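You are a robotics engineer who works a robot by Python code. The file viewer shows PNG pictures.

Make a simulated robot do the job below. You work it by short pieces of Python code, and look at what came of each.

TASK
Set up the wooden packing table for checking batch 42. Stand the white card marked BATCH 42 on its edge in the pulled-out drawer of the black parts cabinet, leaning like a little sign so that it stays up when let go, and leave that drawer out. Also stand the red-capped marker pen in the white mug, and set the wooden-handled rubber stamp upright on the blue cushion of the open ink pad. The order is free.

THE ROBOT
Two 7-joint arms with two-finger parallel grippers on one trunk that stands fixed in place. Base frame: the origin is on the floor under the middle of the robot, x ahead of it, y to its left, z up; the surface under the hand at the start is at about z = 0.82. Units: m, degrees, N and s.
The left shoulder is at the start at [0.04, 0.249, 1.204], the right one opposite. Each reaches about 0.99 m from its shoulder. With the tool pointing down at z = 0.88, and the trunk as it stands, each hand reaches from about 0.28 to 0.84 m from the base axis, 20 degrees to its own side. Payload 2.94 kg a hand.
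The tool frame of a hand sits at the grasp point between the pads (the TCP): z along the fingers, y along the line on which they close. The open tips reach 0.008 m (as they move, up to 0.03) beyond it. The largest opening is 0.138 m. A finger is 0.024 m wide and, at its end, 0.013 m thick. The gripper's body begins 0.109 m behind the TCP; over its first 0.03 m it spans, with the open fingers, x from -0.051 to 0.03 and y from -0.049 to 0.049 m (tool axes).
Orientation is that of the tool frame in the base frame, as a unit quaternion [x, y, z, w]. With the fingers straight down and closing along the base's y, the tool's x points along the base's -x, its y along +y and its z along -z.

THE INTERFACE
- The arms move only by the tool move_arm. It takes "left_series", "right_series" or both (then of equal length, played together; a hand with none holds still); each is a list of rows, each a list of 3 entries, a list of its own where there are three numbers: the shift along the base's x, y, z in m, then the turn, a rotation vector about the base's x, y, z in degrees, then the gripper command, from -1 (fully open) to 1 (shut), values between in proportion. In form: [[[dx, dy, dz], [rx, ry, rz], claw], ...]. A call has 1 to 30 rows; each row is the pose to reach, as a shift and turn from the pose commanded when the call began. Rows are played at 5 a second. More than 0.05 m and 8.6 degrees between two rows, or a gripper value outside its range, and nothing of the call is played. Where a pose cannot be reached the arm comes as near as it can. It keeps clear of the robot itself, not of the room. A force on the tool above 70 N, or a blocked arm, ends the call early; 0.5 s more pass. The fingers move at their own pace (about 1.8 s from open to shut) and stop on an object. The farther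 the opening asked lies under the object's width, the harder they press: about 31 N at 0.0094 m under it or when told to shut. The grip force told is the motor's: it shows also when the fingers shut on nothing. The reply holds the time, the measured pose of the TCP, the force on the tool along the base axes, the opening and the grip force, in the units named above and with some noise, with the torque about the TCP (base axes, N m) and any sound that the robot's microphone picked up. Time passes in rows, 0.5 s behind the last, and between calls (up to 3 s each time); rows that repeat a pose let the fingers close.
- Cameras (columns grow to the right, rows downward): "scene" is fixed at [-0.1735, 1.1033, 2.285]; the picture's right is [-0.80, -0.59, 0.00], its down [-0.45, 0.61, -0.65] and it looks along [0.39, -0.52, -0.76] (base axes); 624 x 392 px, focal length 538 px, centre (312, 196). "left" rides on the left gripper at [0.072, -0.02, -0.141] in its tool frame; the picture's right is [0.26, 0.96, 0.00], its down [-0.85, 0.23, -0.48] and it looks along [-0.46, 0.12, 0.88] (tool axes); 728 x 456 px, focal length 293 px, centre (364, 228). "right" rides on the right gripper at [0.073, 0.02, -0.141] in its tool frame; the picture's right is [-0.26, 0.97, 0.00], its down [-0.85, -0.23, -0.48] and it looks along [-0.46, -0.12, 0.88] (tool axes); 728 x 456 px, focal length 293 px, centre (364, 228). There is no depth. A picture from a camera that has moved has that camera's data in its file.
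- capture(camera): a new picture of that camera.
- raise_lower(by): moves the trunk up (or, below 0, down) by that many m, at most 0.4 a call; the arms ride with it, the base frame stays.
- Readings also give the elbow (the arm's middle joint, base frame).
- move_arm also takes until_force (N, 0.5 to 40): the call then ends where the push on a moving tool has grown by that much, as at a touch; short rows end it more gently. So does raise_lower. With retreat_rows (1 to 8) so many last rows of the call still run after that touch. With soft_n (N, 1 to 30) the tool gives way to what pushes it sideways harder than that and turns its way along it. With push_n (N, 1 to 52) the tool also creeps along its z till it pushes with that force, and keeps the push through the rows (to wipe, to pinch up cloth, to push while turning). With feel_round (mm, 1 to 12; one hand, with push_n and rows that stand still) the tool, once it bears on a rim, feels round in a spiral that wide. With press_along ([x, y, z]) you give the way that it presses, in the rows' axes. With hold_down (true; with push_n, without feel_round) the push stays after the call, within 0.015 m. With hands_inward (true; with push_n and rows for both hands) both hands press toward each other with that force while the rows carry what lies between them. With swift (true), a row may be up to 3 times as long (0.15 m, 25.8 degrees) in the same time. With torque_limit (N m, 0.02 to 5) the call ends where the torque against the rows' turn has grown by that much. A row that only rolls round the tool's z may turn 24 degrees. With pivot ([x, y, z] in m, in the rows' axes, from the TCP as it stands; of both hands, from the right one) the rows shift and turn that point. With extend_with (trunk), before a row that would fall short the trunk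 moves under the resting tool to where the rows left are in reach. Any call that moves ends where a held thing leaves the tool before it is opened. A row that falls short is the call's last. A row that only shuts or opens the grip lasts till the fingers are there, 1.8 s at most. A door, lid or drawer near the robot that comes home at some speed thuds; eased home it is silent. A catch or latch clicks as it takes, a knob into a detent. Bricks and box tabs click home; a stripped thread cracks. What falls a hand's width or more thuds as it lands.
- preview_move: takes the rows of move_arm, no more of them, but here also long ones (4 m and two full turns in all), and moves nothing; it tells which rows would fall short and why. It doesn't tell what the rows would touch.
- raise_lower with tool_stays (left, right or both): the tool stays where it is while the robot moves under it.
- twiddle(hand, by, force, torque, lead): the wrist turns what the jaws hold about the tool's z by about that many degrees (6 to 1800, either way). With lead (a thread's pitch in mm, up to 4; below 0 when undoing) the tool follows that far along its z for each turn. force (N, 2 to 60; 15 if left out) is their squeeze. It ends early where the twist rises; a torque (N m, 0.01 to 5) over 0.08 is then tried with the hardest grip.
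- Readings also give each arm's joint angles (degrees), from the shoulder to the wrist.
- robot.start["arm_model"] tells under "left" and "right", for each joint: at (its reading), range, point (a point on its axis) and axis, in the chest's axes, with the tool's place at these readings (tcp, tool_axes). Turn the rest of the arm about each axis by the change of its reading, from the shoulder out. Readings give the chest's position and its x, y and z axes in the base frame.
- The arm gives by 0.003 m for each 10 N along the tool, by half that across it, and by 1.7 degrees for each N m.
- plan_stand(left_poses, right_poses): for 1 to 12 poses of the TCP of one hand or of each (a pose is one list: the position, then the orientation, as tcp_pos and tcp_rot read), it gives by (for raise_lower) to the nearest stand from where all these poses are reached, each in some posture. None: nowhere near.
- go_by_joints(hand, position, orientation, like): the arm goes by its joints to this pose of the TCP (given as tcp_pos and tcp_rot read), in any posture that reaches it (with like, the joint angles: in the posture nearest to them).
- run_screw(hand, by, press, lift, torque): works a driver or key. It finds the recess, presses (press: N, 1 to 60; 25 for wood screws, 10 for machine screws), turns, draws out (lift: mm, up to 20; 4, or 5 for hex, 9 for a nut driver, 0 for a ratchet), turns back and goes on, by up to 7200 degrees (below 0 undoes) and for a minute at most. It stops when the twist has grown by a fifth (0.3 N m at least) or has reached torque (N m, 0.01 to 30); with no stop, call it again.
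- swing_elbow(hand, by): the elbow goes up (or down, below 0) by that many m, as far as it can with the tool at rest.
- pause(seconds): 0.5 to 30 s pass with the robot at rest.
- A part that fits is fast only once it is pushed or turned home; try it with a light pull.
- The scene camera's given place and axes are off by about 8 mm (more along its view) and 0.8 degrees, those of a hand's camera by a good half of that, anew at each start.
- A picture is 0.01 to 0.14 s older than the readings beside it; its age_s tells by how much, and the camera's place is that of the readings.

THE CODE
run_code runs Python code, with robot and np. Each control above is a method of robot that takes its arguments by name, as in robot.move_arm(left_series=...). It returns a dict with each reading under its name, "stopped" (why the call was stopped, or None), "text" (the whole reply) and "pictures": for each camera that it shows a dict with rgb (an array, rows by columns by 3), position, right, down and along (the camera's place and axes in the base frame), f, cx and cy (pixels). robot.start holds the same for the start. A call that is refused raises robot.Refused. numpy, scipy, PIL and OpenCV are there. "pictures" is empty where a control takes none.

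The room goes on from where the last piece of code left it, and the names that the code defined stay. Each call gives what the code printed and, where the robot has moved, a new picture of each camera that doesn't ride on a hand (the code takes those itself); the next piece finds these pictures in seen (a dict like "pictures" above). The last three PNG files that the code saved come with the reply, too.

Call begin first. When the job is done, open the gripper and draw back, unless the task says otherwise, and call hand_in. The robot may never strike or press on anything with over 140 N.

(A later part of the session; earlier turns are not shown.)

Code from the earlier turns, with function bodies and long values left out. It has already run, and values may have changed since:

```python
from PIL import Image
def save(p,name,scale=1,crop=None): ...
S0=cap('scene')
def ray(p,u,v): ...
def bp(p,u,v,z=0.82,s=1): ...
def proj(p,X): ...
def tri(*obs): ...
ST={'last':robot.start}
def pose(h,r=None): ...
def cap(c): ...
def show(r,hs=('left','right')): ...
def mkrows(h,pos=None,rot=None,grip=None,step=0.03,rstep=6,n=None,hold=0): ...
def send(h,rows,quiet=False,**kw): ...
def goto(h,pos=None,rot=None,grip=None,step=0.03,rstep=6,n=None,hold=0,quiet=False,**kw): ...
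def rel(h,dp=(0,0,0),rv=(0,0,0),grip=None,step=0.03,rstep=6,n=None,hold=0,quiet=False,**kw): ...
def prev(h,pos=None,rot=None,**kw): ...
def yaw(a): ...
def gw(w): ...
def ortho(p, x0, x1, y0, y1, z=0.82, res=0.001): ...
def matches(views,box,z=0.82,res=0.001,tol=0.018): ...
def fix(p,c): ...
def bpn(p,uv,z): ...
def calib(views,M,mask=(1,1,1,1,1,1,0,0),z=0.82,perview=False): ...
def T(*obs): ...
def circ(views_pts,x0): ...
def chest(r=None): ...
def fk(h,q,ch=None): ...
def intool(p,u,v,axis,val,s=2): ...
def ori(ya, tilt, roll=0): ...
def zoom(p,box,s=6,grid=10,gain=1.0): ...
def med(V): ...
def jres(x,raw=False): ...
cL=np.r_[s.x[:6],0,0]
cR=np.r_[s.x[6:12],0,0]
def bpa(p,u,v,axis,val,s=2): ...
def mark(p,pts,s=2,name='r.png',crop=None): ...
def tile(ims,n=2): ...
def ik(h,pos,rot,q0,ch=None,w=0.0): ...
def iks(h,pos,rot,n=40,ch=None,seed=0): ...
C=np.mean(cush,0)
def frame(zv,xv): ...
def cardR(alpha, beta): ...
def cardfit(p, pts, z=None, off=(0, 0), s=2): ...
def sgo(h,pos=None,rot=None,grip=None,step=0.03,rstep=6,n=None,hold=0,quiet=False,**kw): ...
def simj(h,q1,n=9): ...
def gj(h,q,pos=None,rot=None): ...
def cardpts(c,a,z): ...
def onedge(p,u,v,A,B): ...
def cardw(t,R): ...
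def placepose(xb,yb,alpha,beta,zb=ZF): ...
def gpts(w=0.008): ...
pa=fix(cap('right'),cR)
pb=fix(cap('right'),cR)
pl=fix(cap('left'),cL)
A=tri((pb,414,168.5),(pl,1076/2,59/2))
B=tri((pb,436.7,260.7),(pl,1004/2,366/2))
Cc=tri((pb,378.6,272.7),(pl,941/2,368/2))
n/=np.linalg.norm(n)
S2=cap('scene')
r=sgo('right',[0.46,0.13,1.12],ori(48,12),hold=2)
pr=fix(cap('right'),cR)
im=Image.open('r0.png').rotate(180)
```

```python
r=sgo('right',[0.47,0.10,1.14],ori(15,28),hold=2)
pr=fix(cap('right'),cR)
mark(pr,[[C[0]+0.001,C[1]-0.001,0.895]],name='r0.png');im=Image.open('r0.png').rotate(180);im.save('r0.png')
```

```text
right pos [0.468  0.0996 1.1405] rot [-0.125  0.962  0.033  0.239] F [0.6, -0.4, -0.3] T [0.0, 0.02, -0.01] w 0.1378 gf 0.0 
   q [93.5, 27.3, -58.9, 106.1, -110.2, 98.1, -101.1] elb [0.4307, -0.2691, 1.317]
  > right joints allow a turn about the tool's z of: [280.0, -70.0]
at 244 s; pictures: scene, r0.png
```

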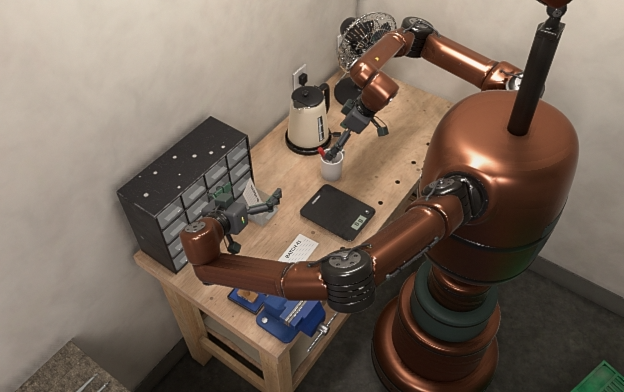

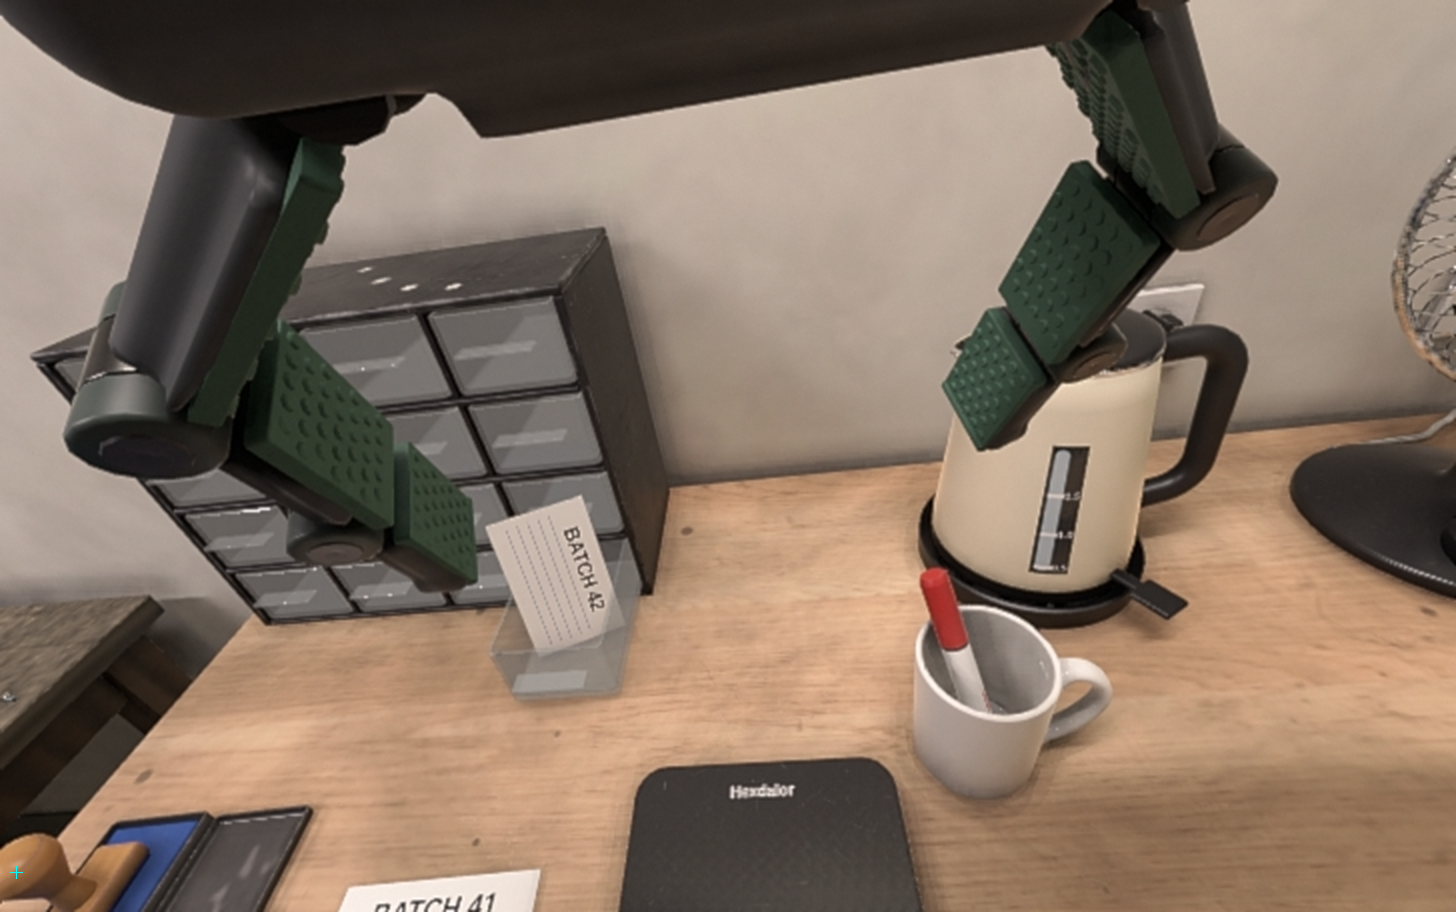

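Request:
hand_in()

```text
Handed in.
```

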